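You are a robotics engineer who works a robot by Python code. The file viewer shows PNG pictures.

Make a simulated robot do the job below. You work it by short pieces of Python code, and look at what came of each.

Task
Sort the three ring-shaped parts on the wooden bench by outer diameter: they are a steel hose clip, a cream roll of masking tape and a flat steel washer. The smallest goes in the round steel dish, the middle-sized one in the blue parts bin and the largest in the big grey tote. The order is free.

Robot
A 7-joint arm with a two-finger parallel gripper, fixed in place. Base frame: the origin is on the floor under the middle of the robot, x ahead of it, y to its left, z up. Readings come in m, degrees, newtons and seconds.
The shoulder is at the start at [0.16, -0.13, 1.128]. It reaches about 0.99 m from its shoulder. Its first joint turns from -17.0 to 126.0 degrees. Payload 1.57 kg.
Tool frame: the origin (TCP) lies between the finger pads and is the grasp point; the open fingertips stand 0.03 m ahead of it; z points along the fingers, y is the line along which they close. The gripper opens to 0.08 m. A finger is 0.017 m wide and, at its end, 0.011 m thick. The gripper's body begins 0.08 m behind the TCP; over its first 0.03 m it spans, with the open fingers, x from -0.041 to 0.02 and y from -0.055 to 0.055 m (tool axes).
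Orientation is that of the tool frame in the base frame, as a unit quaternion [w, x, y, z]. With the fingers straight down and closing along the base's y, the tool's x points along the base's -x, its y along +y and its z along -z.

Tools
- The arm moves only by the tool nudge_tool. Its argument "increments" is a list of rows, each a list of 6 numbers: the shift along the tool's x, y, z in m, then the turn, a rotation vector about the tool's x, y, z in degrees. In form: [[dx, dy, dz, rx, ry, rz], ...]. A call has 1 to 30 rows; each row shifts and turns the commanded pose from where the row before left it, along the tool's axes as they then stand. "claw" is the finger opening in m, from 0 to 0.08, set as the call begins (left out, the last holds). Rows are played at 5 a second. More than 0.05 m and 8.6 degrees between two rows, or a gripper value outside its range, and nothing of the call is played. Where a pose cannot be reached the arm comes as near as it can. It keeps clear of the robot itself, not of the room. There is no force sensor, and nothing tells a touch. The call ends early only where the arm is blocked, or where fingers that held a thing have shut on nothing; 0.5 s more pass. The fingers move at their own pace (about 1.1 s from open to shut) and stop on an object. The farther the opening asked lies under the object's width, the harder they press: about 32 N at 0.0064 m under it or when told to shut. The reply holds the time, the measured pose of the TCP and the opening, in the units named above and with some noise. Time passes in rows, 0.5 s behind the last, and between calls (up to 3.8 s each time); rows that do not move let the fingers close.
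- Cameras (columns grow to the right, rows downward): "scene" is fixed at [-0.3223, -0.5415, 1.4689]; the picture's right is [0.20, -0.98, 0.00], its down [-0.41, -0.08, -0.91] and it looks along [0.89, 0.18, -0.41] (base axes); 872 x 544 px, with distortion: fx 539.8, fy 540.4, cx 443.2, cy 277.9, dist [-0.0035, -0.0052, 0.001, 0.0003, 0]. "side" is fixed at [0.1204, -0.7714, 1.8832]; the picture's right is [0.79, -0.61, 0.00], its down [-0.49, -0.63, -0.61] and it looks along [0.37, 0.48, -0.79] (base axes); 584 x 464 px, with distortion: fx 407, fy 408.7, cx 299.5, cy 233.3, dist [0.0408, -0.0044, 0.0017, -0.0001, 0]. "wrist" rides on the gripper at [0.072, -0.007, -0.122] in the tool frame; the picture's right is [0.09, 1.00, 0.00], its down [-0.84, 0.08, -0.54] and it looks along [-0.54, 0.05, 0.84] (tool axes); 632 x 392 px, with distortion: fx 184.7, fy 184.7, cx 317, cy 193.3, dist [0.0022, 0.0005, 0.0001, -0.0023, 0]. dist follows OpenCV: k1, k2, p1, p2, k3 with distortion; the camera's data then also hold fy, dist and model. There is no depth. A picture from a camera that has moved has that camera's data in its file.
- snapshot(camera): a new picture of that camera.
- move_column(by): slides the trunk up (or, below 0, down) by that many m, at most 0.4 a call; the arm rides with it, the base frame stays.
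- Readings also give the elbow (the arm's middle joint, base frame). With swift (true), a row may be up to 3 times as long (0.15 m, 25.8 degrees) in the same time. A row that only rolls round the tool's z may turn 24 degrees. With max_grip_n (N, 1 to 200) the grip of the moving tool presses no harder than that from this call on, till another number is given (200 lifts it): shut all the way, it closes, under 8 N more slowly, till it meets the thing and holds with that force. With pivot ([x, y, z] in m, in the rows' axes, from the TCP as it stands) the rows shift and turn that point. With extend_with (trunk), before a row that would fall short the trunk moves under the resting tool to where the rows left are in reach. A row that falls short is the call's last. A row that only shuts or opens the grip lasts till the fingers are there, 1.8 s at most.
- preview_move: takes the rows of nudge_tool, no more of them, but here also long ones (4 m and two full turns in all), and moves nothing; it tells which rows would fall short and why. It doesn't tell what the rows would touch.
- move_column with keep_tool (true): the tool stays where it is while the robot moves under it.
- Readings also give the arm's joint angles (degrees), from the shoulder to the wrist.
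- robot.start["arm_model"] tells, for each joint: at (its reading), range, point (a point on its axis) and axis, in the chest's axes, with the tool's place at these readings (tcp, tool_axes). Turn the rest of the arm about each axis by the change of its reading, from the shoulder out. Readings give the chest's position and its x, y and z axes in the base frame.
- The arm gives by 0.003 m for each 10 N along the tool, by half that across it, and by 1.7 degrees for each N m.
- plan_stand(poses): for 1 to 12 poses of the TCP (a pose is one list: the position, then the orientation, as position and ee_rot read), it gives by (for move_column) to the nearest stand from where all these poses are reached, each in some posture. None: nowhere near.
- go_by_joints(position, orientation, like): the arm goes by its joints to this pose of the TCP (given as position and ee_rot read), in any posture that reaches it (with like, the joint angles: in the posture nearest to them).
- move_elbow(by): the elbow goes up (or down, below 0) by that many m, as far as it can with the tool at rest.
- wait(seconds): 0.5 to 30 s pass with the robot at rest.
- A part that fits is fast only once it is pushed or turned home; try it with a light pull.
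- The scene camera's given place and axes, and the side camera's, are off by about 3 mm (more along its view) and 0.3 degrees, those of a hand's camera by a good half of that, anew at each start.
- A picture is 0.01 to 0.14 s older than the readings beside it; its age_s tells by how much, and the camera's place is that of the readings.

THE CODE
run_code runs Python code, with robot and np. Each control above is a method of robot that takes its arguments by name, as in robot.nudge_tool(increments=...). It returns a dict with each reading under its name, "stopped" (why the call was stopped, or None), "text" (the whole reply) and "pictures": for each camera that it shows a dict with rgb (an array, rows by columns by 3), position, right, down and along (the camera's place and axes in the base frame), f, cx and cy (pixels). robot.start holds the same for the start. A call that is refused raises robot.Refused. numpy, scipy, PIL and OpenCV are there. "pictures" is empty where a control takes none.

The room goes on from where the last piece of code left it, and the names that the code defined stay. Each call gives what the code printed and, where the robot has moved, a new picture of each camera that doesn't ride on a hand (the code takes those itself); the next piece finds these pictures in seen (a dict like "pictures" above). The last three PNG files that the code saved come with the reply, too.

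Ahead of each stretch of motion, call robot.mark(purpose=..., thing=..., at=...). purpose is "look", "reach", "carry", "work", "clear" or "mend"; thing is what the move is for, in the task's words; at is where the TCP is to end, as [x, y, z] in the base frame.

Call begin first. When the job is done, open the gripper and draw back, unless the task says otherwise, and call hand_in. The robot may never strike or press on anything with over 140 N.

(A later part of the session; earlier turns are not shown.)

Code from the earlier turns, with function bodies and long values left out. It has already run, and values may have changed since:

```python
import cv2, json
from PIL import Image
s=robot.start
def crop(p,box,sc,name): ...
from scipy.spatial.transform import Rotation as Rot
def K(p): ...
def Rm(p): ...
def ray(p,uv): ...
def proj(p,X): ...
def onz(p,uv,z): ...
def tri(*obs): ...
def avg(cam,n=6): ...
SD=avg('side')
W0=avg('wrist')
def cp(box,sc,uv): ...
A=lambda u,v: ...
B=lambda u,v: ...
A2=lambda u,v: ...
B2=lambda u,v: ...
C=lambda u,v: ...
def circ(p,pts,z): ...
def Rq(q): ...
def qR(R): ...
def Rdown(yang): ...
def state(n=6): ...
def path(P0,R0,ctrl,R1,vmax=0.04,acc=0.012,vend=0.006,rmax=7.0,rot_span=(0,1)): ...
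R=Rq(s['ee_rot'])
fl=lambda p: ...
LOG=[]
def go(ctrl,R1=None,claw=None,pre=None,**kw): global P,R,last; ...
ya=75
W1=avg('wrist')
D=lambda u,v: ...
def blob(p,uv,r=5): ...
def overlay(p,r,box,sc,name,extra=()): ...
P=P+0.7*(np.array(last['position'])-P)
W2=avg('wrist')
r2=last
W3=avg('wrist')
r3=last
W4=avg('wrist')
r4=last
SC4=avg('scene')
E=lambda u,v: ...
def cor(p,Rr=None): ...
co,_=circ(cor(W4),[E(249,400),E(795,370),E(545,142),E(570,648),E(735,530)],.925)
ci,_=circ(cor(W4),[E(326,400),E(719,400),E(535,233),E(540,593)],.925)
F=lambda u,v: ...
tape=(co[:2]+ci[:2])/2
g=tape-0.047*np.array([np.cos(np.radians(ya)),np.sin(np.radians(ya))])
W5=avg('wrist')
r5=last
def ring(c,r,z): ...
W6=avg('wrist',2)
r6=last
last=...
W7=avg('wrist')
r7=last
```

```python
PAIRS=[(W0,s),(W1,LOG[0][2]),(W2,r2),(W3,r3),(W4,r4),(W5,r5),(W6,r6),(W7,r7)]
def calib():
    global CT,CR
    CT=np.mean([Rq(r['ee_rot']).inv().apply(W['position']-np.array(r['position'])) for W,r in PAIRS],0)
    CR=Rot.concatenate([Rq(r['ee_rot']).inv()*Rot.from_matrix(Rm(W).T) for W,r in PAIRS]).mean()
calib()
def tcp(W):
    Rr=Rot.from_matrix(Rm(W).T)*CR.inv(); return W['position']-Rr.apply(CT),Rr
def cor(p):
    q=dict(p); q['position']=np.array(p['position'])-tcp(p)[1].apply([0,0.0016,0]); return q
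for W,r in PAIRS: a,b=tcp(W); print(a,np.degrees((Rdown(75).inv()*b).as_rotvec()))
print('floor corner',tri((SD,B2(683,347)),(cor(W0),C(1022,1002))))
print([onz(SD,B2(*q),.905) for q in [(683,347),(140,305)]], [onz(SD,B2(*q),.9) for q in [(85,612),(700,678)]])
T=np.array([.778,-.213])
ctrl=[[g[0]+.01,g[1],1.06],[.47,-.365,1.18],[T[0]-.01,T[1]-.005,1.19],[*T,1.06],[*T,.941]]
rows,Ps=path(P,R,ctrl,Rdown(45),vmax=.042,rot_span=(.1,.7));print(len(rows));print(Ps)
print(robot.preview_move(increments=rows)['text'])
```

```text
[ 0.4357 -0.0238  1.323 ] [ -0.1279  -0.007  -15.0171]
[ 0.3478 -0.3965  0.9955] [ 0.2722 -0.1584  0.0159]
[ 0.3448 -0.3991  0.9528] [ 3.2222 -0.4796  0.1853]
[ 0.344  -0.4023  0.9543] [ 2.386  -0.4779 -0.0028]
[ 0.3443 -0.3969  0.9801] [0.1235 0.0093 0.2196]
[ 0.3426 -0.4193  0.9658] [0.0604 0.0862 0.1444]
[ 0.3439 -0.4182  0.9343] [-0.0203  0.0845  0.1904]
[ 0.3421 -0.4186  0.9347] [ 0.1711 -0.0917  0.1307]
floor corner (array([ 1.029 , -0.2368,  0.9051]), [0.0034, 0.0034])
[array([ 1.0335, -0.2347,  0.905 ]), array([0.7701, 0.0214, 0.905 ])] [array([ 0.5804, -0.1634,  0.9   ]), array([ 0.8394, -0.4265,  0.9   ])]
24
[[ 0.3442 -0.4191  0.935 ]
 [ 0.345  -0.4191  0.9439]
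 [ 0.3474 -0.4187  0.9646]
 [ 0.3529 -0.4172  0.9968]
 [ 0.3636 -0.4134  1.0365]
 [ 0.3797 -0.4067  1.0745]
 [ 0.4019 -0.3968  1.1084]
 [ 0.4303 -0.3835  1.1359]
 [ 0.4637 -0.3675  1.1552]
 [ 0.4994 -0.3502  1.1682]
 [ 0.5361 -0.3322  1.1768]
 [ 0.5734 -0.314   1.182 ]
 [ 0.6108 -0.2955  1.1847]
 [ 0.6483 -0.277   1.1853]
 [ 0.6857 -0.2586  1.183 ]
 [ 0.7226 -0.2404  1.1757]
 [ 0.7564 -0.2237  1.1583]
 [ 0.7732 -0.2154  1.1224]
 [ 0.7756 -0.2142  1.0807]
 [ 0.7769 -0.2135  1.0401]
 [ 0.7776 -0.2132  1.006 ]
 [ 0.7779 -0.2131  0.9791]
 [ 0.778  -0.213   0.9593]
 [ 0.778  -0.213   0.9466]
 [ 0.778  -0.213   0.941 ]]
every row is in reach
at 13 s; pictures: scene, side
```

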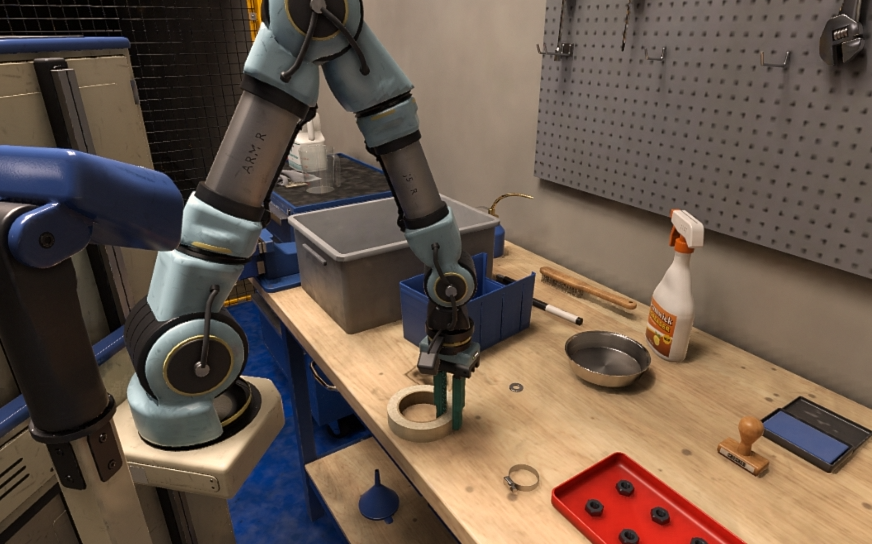

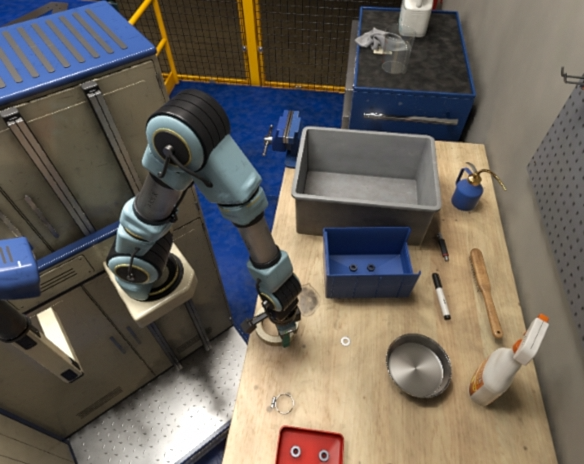

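```python
robot.mark(purpose='carry',thing='cream roll of masking tape',at=fl([*T,.941]))
go(ctrl,Rdown(45),vmax=.042,rot_span=(.1,.7))
W8=avg('wrist');r8=last;PAIRS.append((W8,r8));print(tcp(W8)[0])
crop(W8,(0,0,632,392),2,'w.png')
```

```text
24 rows; stopped None pos [0.7764, -0.2115, 0.9405] err [-0.0016  0.0015 -0.0005] rot err [ 0.    0.   -0.08] gap 0.0157 j [1.6, 47.9, -9.5, 83.3, 9.2, 49.5, 31.0] chest [0.1623, -0.0022, 1.1277]
[ 0.7763 -0.2117  0.9412]
at 18 s; pictures: scene, side, w.png
```

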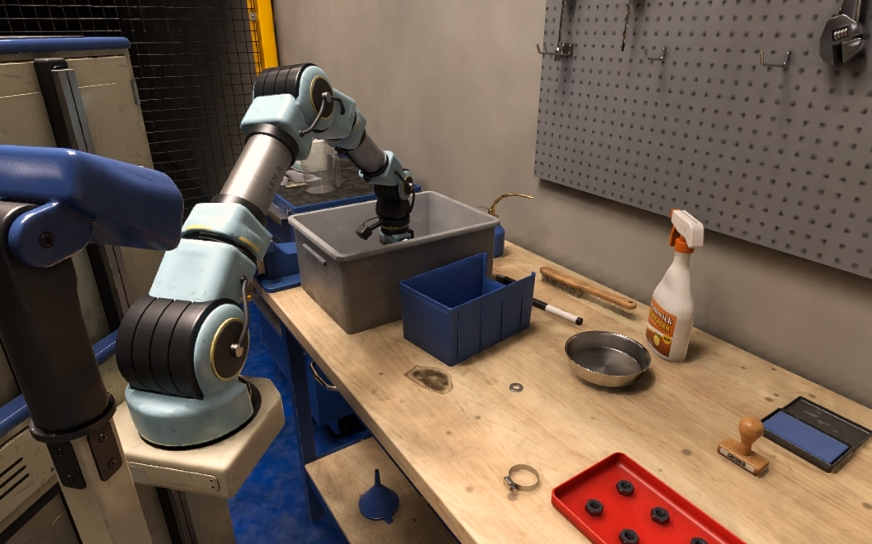

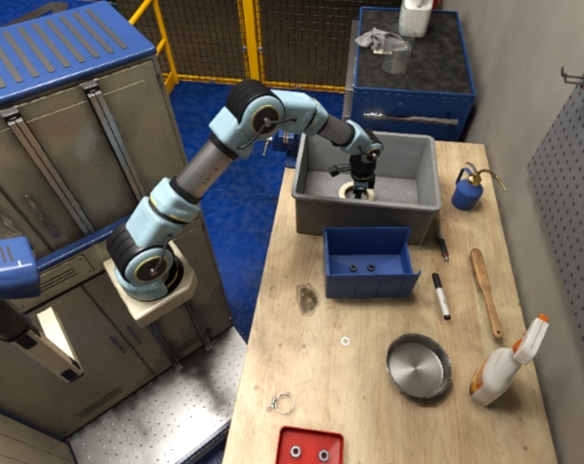

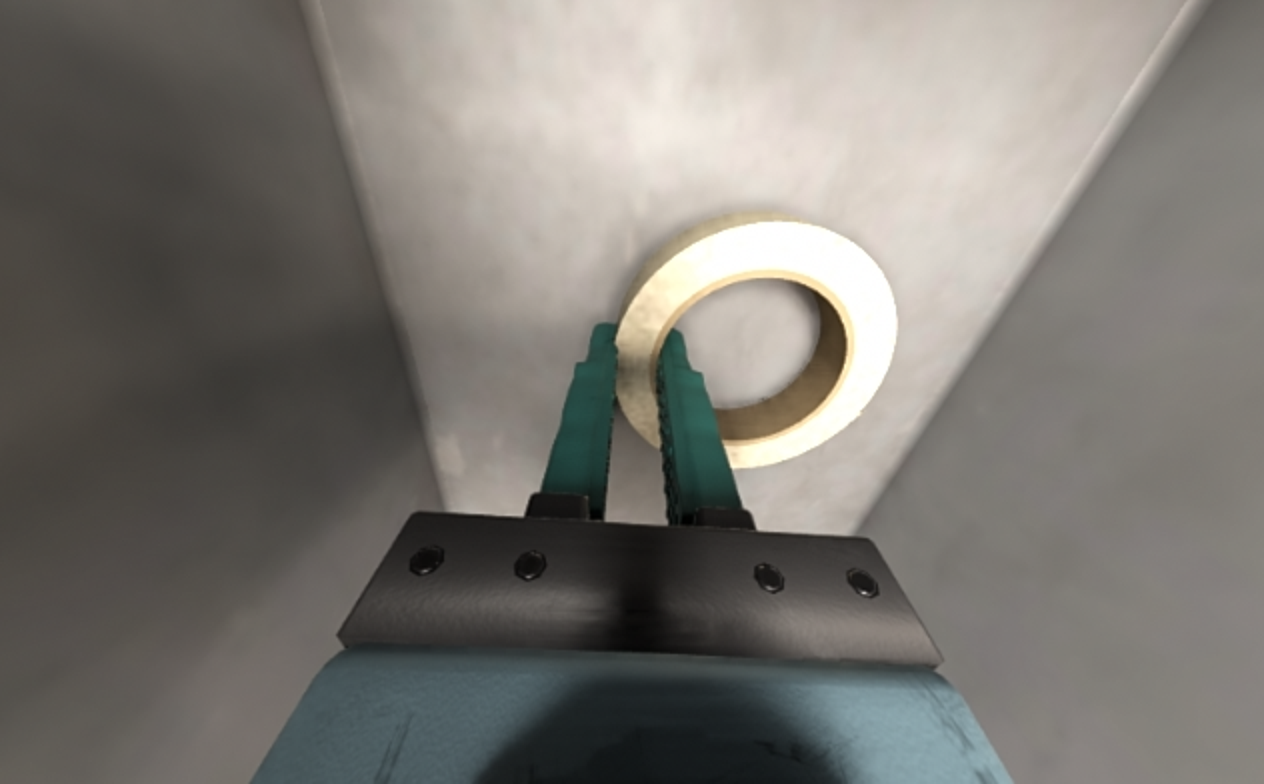

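```python
def ortho(p,c,z,half=.06,res=.0002):
    n=int(2*half/res); xs=c[0]+(np.arange(n)-n/2)*res; ys=c[1]-(np.arange(n)-n/2)*res
    XX,YY=np.meshgrid(xs,ys); uv=proj(p,np.c_[XX.ravel(),YY.ravel(),np.full(n*n,z)]).reshape(n,n,2).astype(np.float32)
    return cv2.remap(p['rgb'],uv[...,0],uv[...,1],cv2.INTER_CUBIC)
def grid(im,step=50):
    im=im.copy();n=im.shape[0]
    for i in range((n//2)%step,n,step):
        for j in range((n//2)%step,n,step): cv2.circle(im,(i,j),1,(0,0,255),-1)
    cv2.drawMarker(im,(n//2,n//2),(0,160,0),cv2.MARKER_CROSS,14); return im
SC8=avg('scene');SD8=avg('side')
c=[.255,-.540]
ims=[grid(ortho(p,c,.909,.05)) for p in [cor(W1),cor(W5),cor(W7),SC8,SD8]]+[grid(ortho(cor(W7),c,.900,.05))]
Image.fromarray(np.vstack([np.hstack(ims[:3]),np.hstack(ims[3:])])).save('a.png')
c=[.637,-.40]
ims=[grid(ortho(p,c,.909,.15,.0005),20) for p in [cor(W0),SD8]]
Image.fromarray(np.hstack(ims)).save('b.png')
```

```text
at 18 s; pictures: a.png, b.png
```

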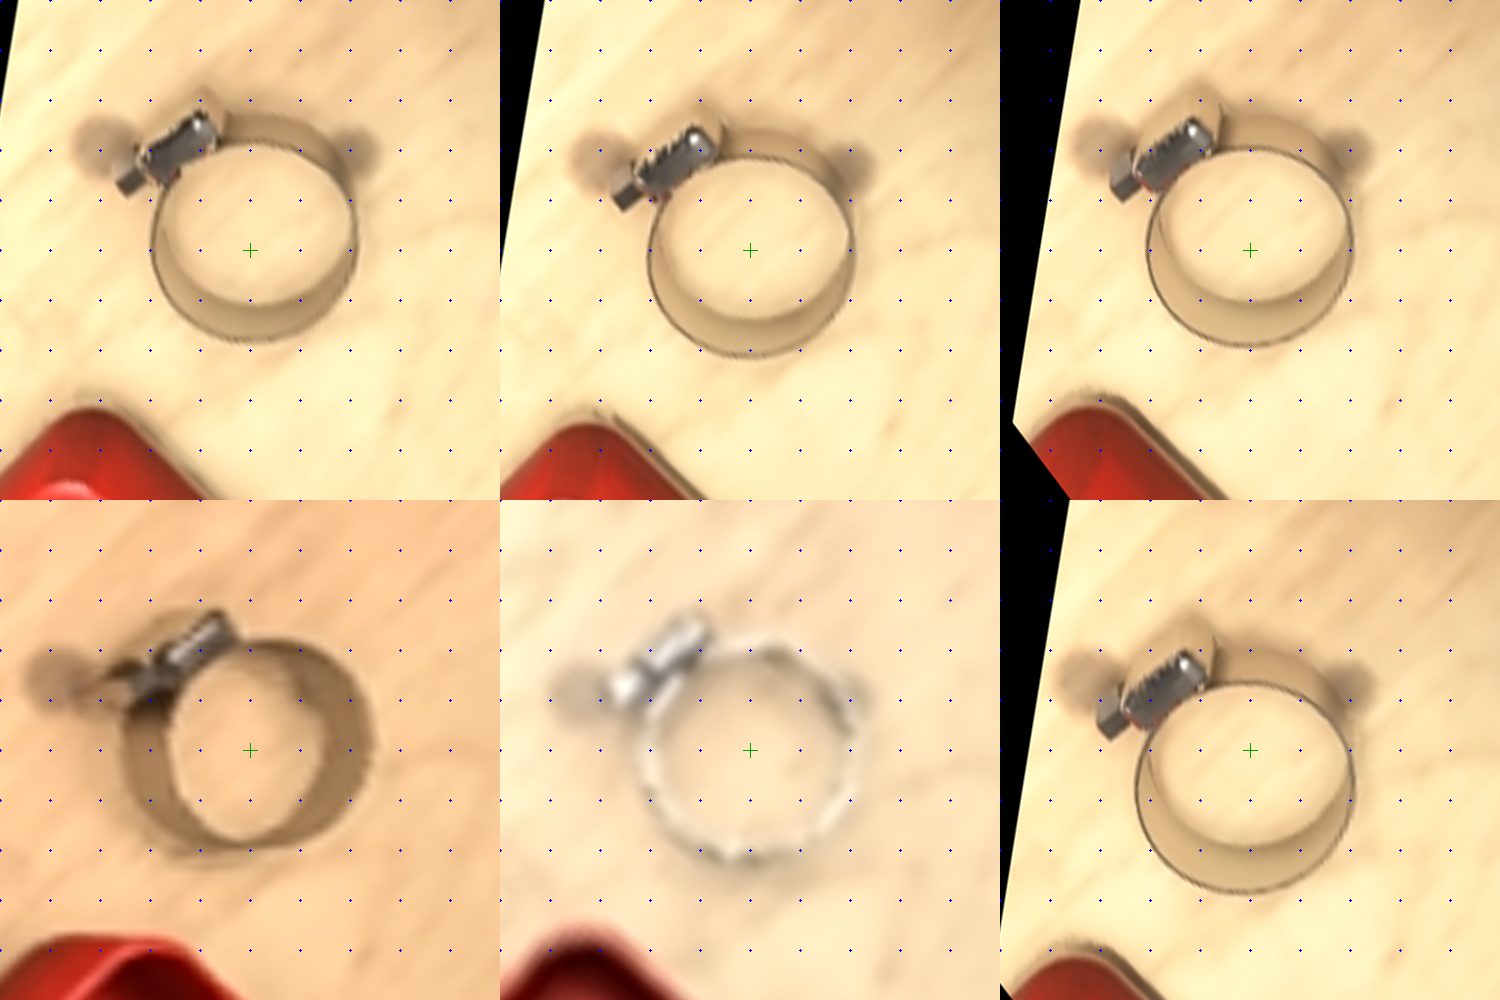

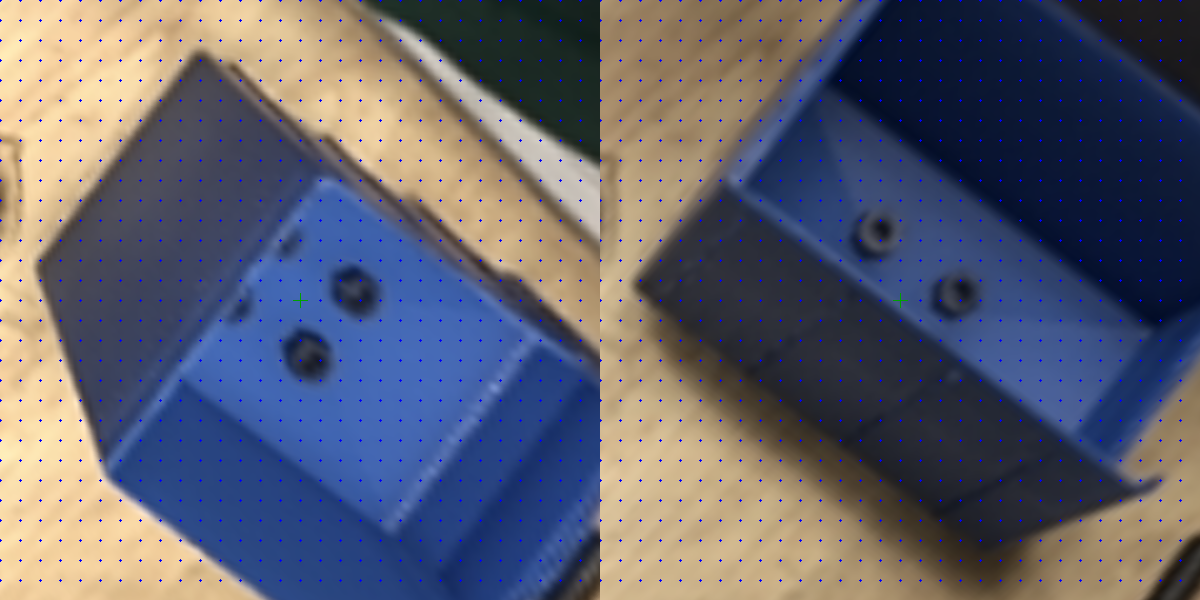

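```python
robot.mark(purpose='carry',thing='cream roll of masking tape',at=fl([*T,.938]))
last=robot.nudge_tool(increments=[[0,0,.003,0,0,0]]);P=P-[0,0,.003]
Wt=avg('wrist',1);print(tcp(Wt)[0],last['position'])
robot.mark(purpose='clear',thing='cream roll of masking tape',at=fl([*T,.938]))
last=robot.nudge_tool(increments=[[0]*6],claw=0.056);print(last['finger_gap'],last['position'])
W9=avg('wrist',2);PAIRS.append((W9,last));crop(W9,(0,0,632,392),1,'b.png')
P=P+[-.0012,.0009,0]
clip=np.array([.255,-.540])
robot.mark(purpose='reach',thing='steel hose clip',at=fl([*clip,.932]))
go([[*T,1.06],[T[0]-.01,T[1]-.006,1.18],[.50,-.39,1.16],[clip[0]+.005,clip[1]+.003,1.07],[*clip,.965]],vmax=.045)
W10=avg('wrist');r10=last;PAIRS.append((W10,r10));calib();print(tcp(W10)[0])
overlay(cor(W10),r10,(230,90,410,220),6,'w.png',[ring(clip,.0208,.909)])
Image.fromarray(grid(ortho(cor(W10),clip,.909))).save('a.png')
```

```text
[ 0.7756 -0.2132  0.9378] [0.7773, -0.2113, 0.9381]
0.0559 [0.7771, -0.2115, 0.9381]
25 rows; stopped None pos [0.2541, -0.5399, 0.9644] err [-0.0009  0.0001 -0.0006] rot err [-0.06  0.15 -0.08] gap 0.0559 j [54.7, 26.9, -26.7, 124.7, 22.1, 32.9, -52.8] chest [0.1618, -0.0027, 1.1275]
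[ 0.2534 -0.5412  0.9649]
at 25 s; pictures: scene, side, b.png, w.png, a.png
```

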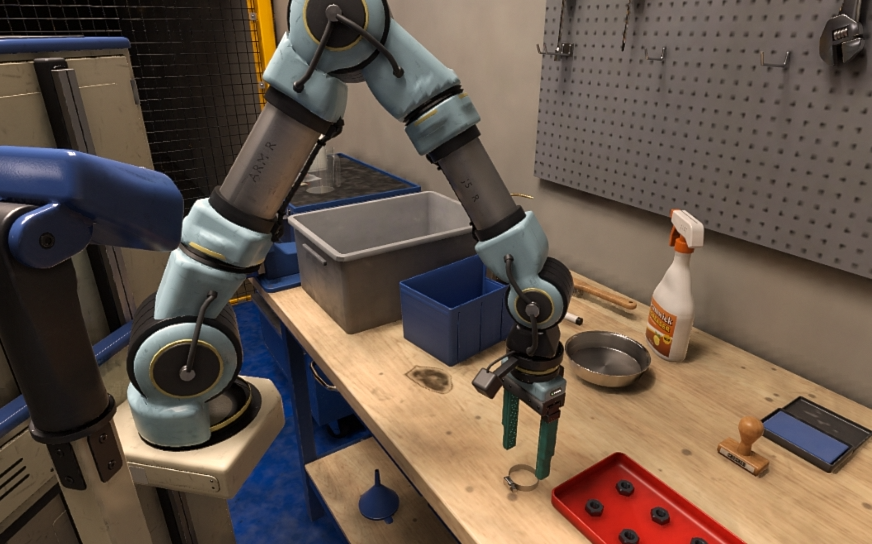

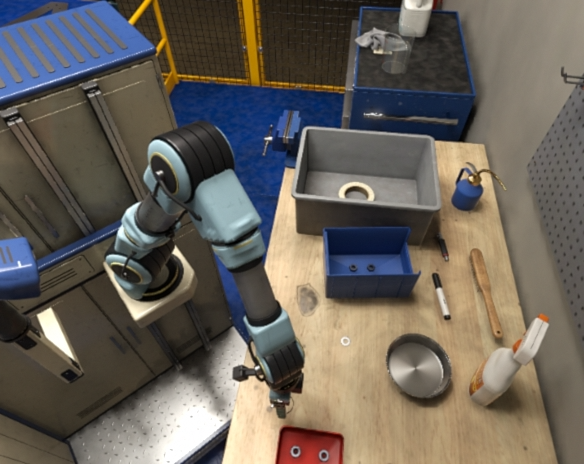

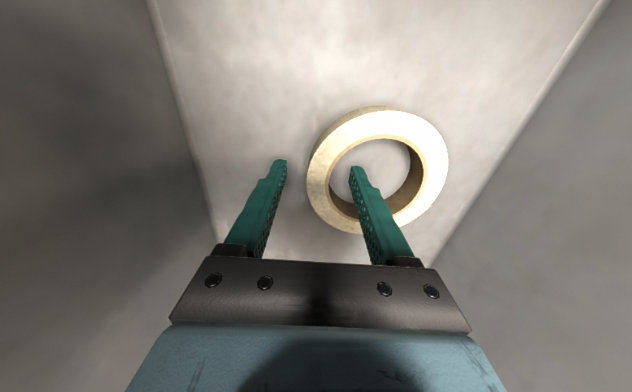

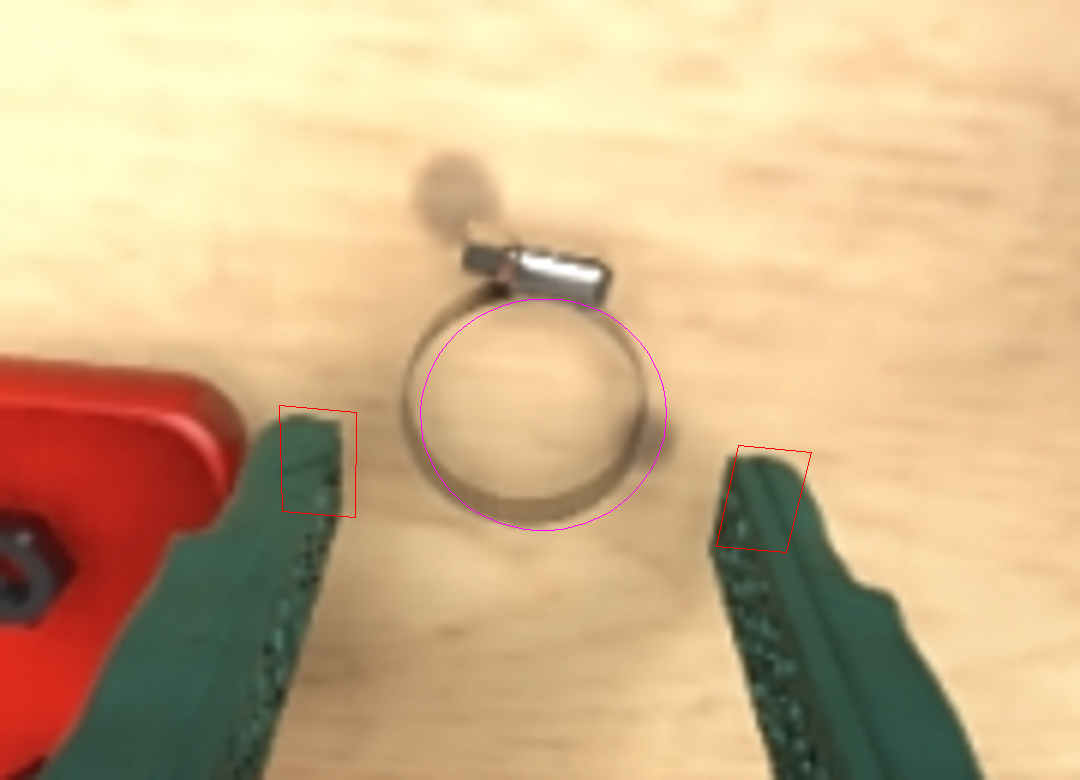

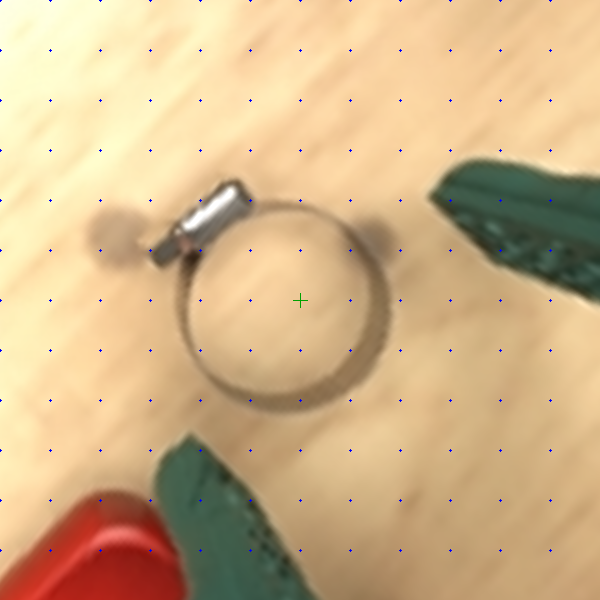

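```python
g=P[:2]+[-.0008,-.0004]
go([[*g,.932]],vmax=.015)
W11=avg('wrist');r11=last;PAIRS.append((W11,r11));calib();print(tcp(W11)[0])
overlay(cor(W11),r11,(230,90,410,220),6,'w.png')
SC11=avg('scene');crop(SC11,(480,430,580,510),10,'a.png')
```

```text
4 rows; stopped None pos [0.2532, -0.5412, 0.9305] err [-0.001  -0.0008 -0.0015] rot err [-0.06  0.15 -0.08] gap 0.0559 j [57.9, 30.8, -23.3, 125.3, 25.3, 28.4, -55.7] chest [0.1618, -0.0027, 1.1275]
[ 0.2536 -0.5417  0.931 ]
at 26 s; pictures: scene, side, w.png, a.png
```

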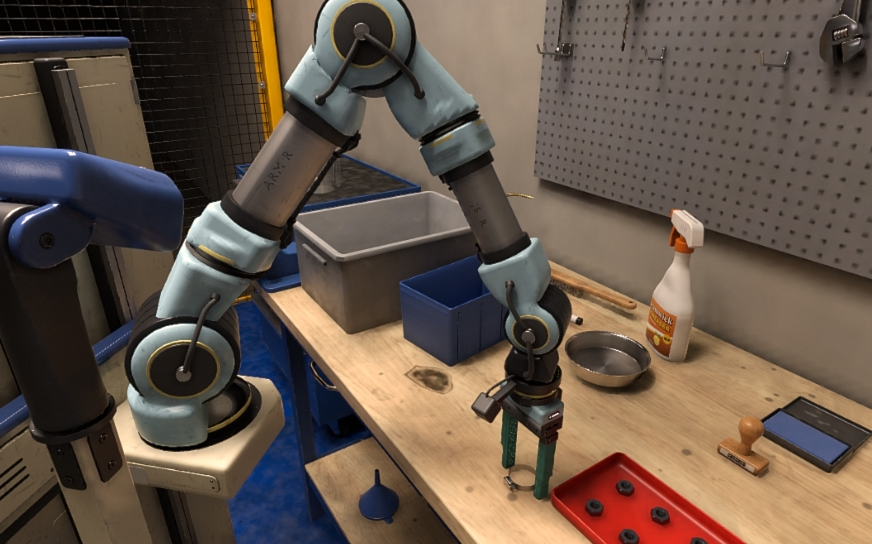

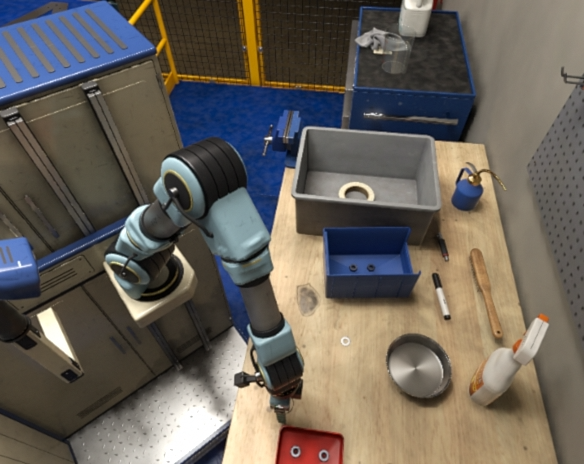

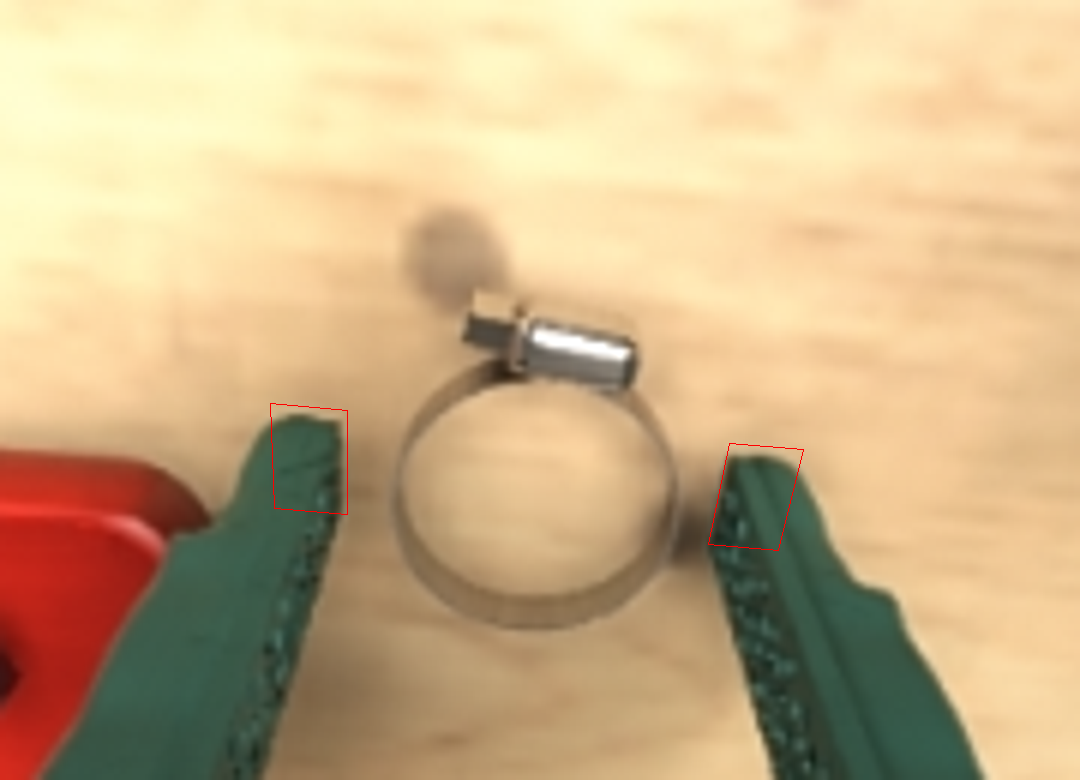

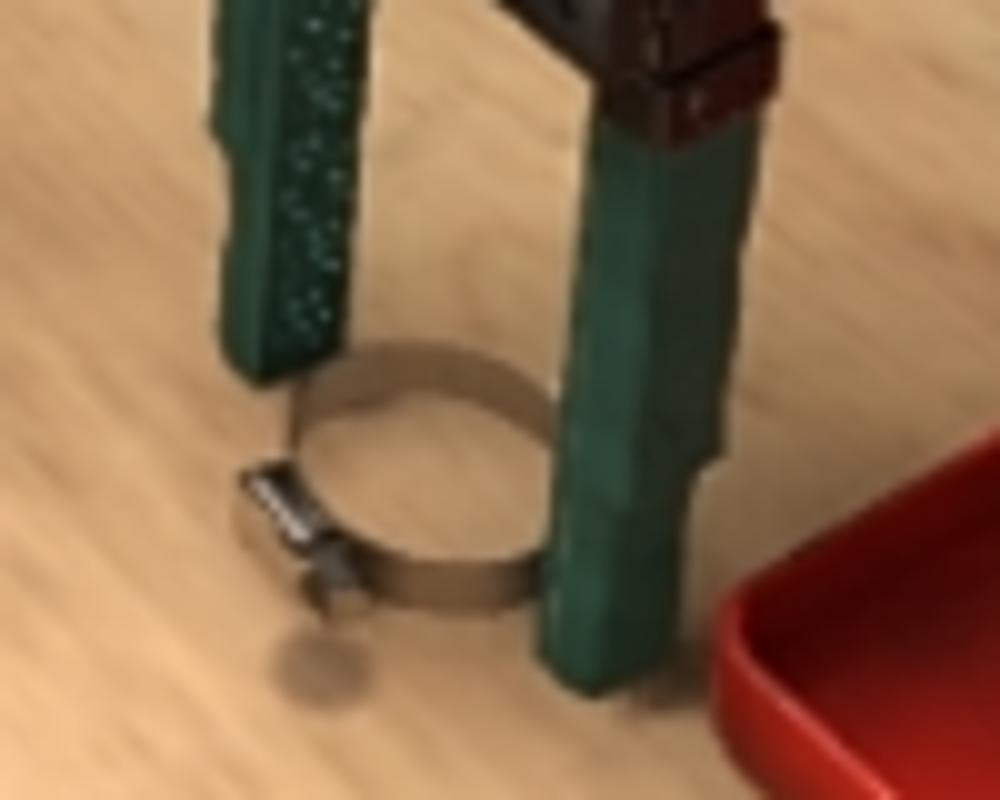

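```python
last=robot.nudge_tool(increments=[[0]*6],claw=0.0,max_grip_n=15);print(last['finger_gap'],last['position'])
W12=avg('wrist');r12=last;PAIRS.append((W12,r12))
crop(W12,(230,90,410,220),5,'b.png')
assert 0.035<last['finger_gap']<0.045
Bn=np.array([.696,-.443])
robot.mark(purpose='carry',thing='steel hose clip',at=fl([*Bn,.936]))
go([[g[0]+.005,g[1],1.04],[.40,-.51,1.115],[Bn[0]-.02,Bn[1]-.004,1.12],[*Bn,1.06]],Rdown(53),vmax=.042)
W13=avg('wrist');r13=last;PAIRS.append((W13,r13));calib();print(tcp(W13)[0])
crop(W13,(0,0,632,392),2,'w.png')
Image.fromarray(np.hstack([grid(ortho(cor(W13),tcp(W13)[0],z,.15,.0005),20) for z in (.905,1.024)])).save('a.png')
```

```text
0.0405 [0.2541, -0.5415, 0.9317]
18 rows; stopped None pos [0.6961, -0.4437, 1.0594] err [ 0.0001 -0.0007 -0.0006] rot err [ 0.07 -0.15  0.09] gap 0.0405 j [18.4, 40.2, -19.4, 78.5, 13.7, 63.4, -2.5] chest [0.1616, -0.0027, 1.1268]
[ 0.6961 -0.4446  1.0595]
at 31 s; pictures: scene, side, b.png, w.png, a.png
```

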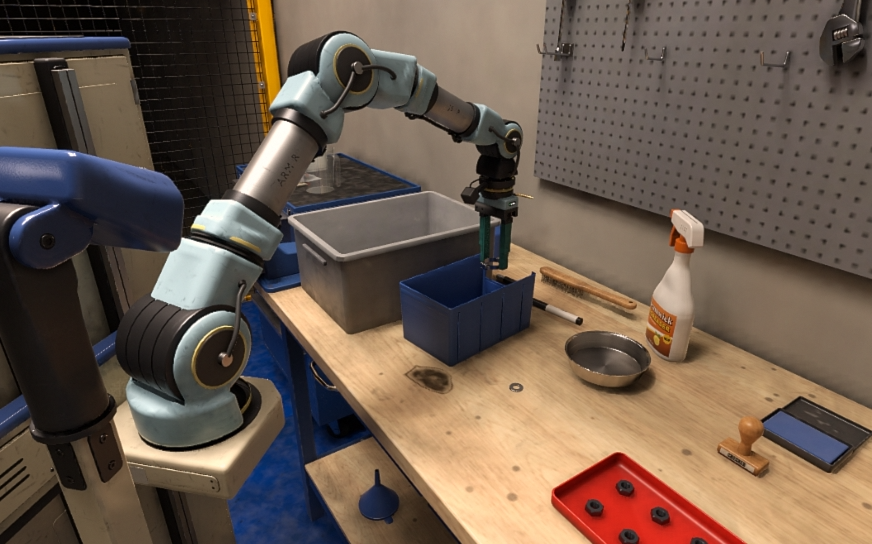

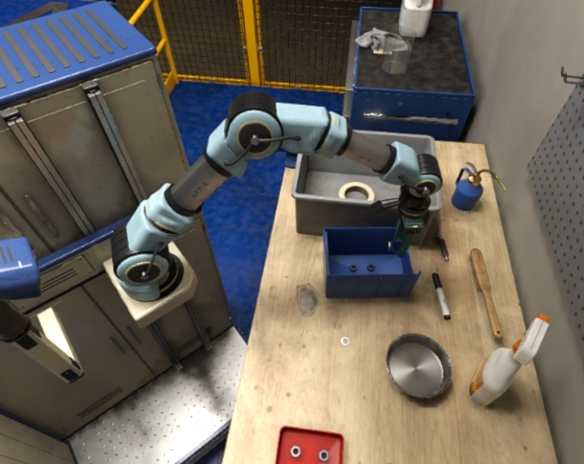

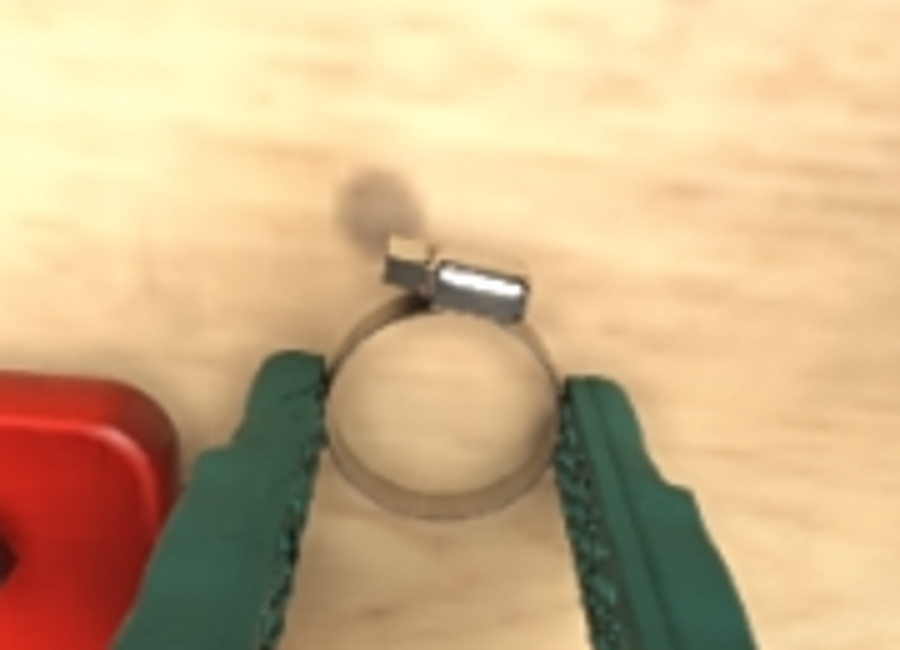

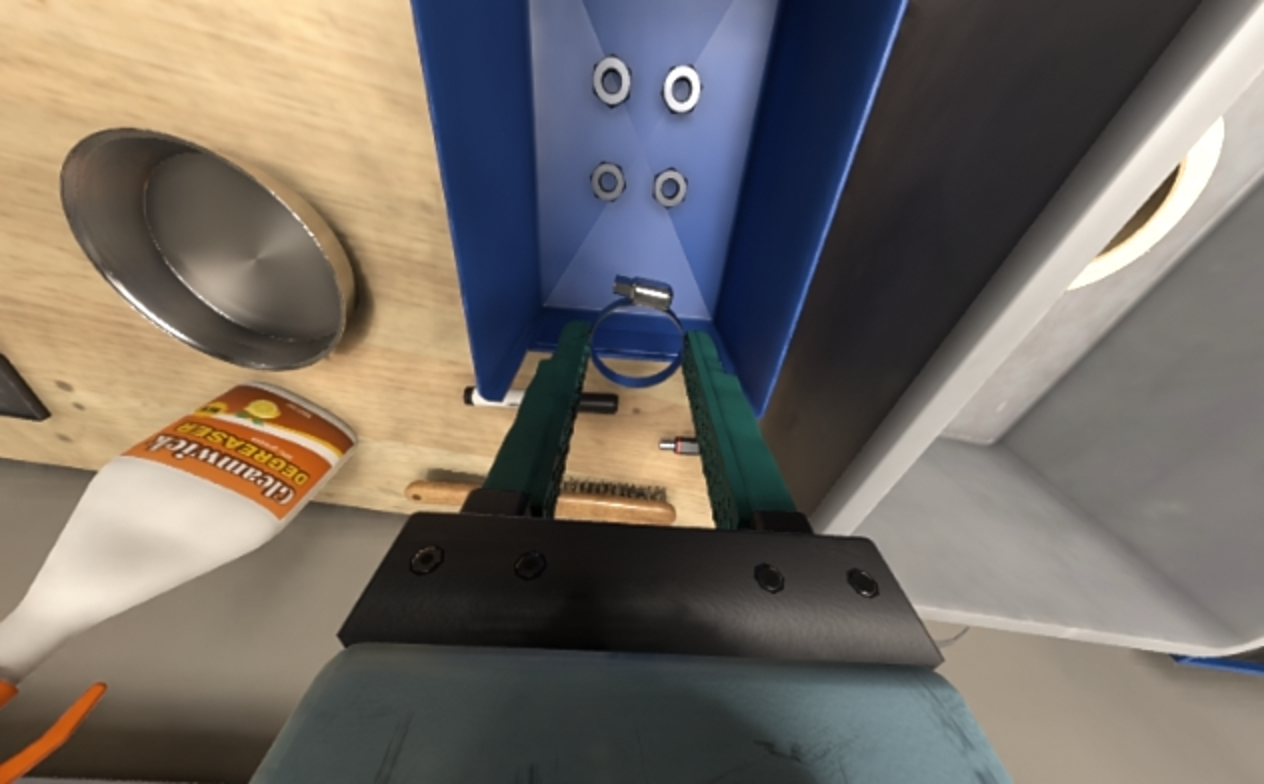

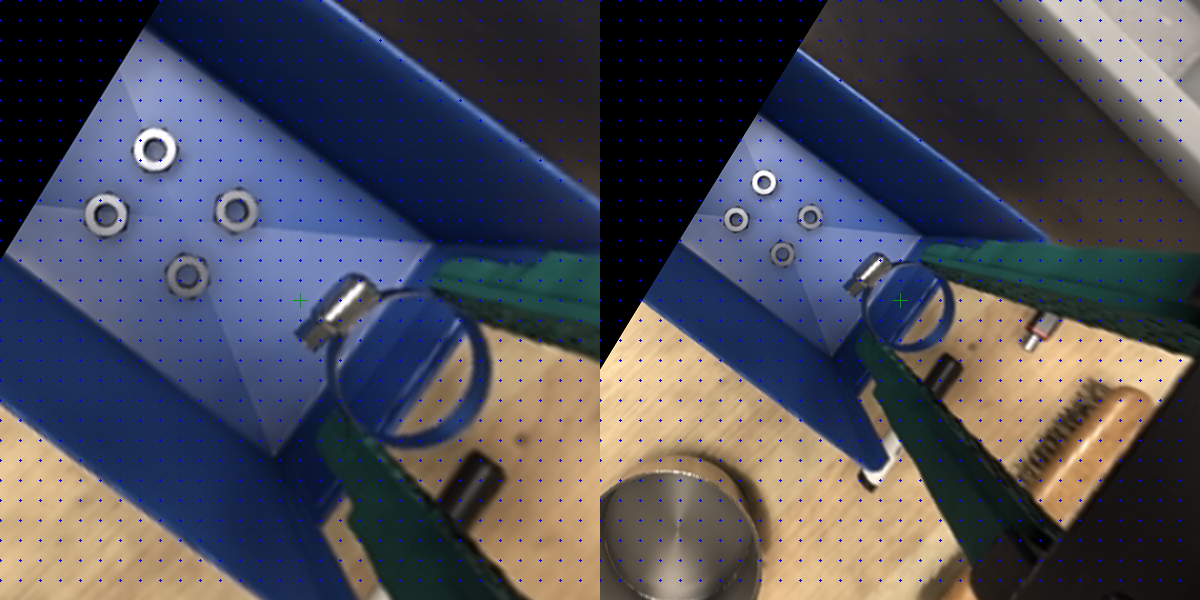

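```python
Wc=cor(W13);p0,R0=tcp(W13)
tl=lambda uv,z:R0.inv().apply(onz(Wc,D(*uv),z)-p0)
print('rim L',tl((420,50),1.024),tl((466,330),1.024),'rim R',tl((888,50),1.024),tl((791,330),1.024))
print('floor',tl((544,306),.904),tl((712,319),.904),'nuts',tl((608,182),.912),tl((670,188),.912))
print('corner',tri((Wc,D(712,319)),(SD8,B2(600,722)),(cor(W0),C(777,778))),tri((Wc,D(544,306)),(cor(W0),C(628,699))))
print('nut',tri((Wc,D(670,188)),(SD8,B2(455,786))))
print('dish',tri((Wc,D(252,259)),(SD8,B(928,492)),(cor(W0),C(330,515))),tri((Wc,D(252,259)),(SD8,B(928,492))))
print('dish rim',circ(Wc,[D(61,185),D(125,128),D(275,369),D(344,305),D(150,318)],.945))
```

```text
rim L [ 0.0917 -0.0776  0.0357] [-0.0044 -0.0782  0.0358] rim R [0.1057 0.0695 0.0351] [0.0096 0.0696 0.0352]
floor [-0.0369 -0.0687  0.1558] [-0.0351  0.0637  0.1553] nuts [ 0.0529 -0.0231  0.1475] [0.0533 0.0166 0.1474]
corner (array([ 0.7555, -0.4173,  0.9123]), [0.0034, 0.0049, 0.0077]) (array([ 0.6846, -0.522 ,  0.9033]), [0.0008, 0.0008])
nut (array([ 0.6626, -0.3994,  0.9163]), [0.0005, 0.0005])
dish (array([ 0.5504, -0.6677,  0.9114]), [0.0034, 0.0007, 0.0038]) (array([ 0.5488, -0.6687,  0.9143]), [0.0002, 0.0002])
dish rim (array([ 0.5507, -0.6633,  0.0724]), np.float64(0.0006))
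at 31 s; pictures: none, as the robot has not moved
```

```python
Bn=P[:2]+R.apply([-.002,-.003,0])[:2]
robot.mark(purpose='carry',thing='steel hose clip',at=fl([*Bn,.9365]))
go([[*Bn,1.02],[*Bn,.9365]],vmax=.025)
W14=avg('wrist');r14=last;PAIRS.append((W14,r14));calib();print(tcp(W14)[0])
crop(W14,(0,0,632,392),2,'w.png')
```

```text
8 rows; stopped None pos [0.6958, -0.4473, 0.9364] err [ 0.     -0.0007 -0.0001] rot err [ 0.07 -0.15  0.09] gap 0.0405 j [19.5, 49.2, -17.8, 83.2, 17.3, 50.0, -5.4] chest [0.1616, -0.0018, 1.1275]
[ 0.6964 -0.4471  0.937 ]
at 33 s; pictures: scene, side, w.png
```

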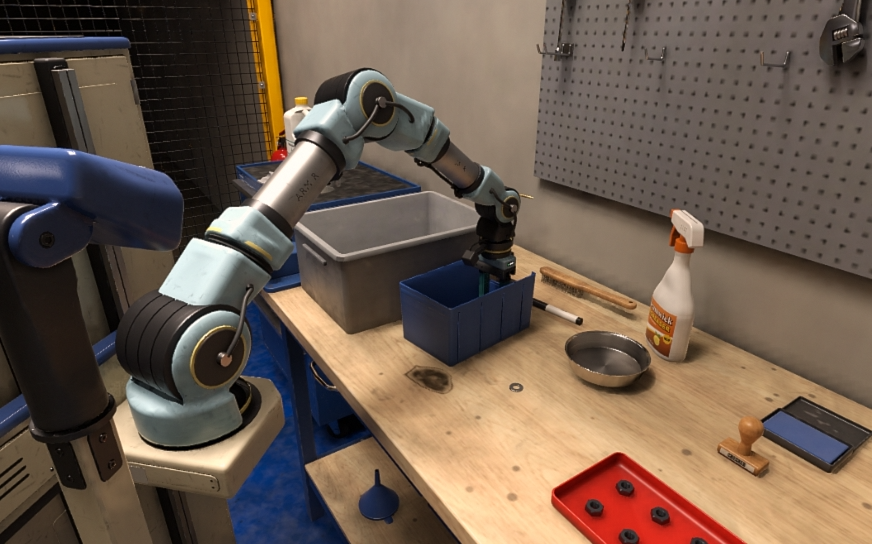

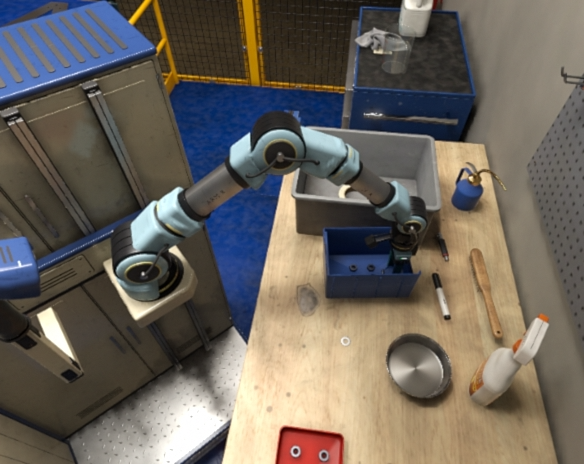

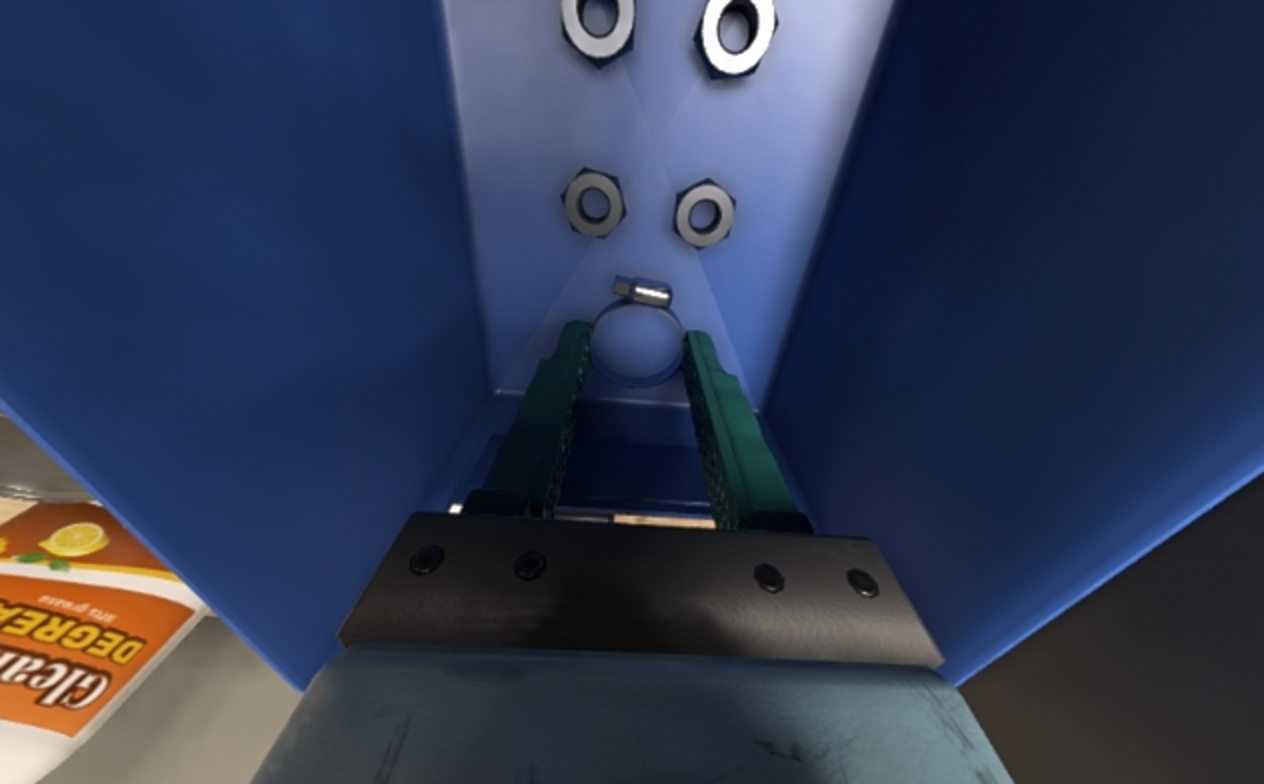

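```python
print('floor',tri((cor(W13),D(544,306)),(cor(W14),D(497,391)),(cor(W0),C(628,699))))
wa=np.array([.4660,-.5130])
ctrl=[[*Bn,1.06],[Bn[0]-.008,Bn[1]-.003,1.112],[wa[0]+.025,wa[1]+.003,1.108],[*wa,1.03],[*wa,.955]]
rows,Ps=path(P,R,ctrl,R,vmax=.04)
d=(Ps[:,:2]-[.503,-.389])@np.array([.59,.806]); print(np.c_[d,Ps[:,2]-.03])
assert all((abs(d)>.055)|(Ps[:,2]-.03>1.045))
robot.mark(purpose='clear',thing='steel hose clip',at=fl([*Bn,.9365]))
last=robot.nudge_tool(increments=[[0]*6],claw=0.052);print(last['finger_gap'],last['position'])
W15=avg('wrist',3);PAIRS.append((W15,last));crop(W15,(200,60,440,240),4,'b.png')
robot.mark(purpose='reach',thing='flat steel washer',at=fl([*wa,.930]))
go(ctrl,vmax=.04)
W16=avg('wrist');r16=last;PAIRS.append((W16,r16));calib();print(tcp(W16)[0])
overlay(cor(W16),r16,(230,90,410,220),6,'w.png',[ring(wa,.012,.9025)])
Image.fromarray(grid(ortho(cor(W16),tcp(W16)[0],.9025,.04,.0001),100)).save('a.png')
```

```text
floor (array([ 0.6844, -0.522 ,  0.9035]), [0.0006, 0.0002, 0.0009])
[[ 0.0673  0.9065]
 [ 0.0673  0.9152]
 [ 0.0673  0.9354]
 [ 0.0671  0.9672]
 [ 0.0664  1.0062]
 [ 0.0648  1.0454]
 [ 0.0467  1.0729]
 [ 0.0158  1.0791]
 [-0.0156  1.0801]
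 [-0.0469  1.0784]
 [-0.0776  1.0721]
 [-0.1051  1.0553]
 [-0.1165  1.0207]
 [-0.1198  0.9881]
 [-0.1212  0.962 ]
 [-0.1216  0.9427]
 [-0.1218  0.9304]
 [-0.1218  0.925 ]]
0.0518 [0.6953, -0.4472, 0.9369]
17 rows; stopped None pos [0.4656, -0.5128, 0.9543] err [-0.0004  0.0002 -0.0007] rot err [0.   0.   0.09] gap 0.0518 j [35.4, 33.6, -20.4, 112.0, 18.4, 37.3, -30.3] chest [0.1614, -0.0019, 1.1274]
[ 0.4667 -0.5133  0.9565]
at 38 s; pictures: scene, side, b.png, w.png, a.png
```

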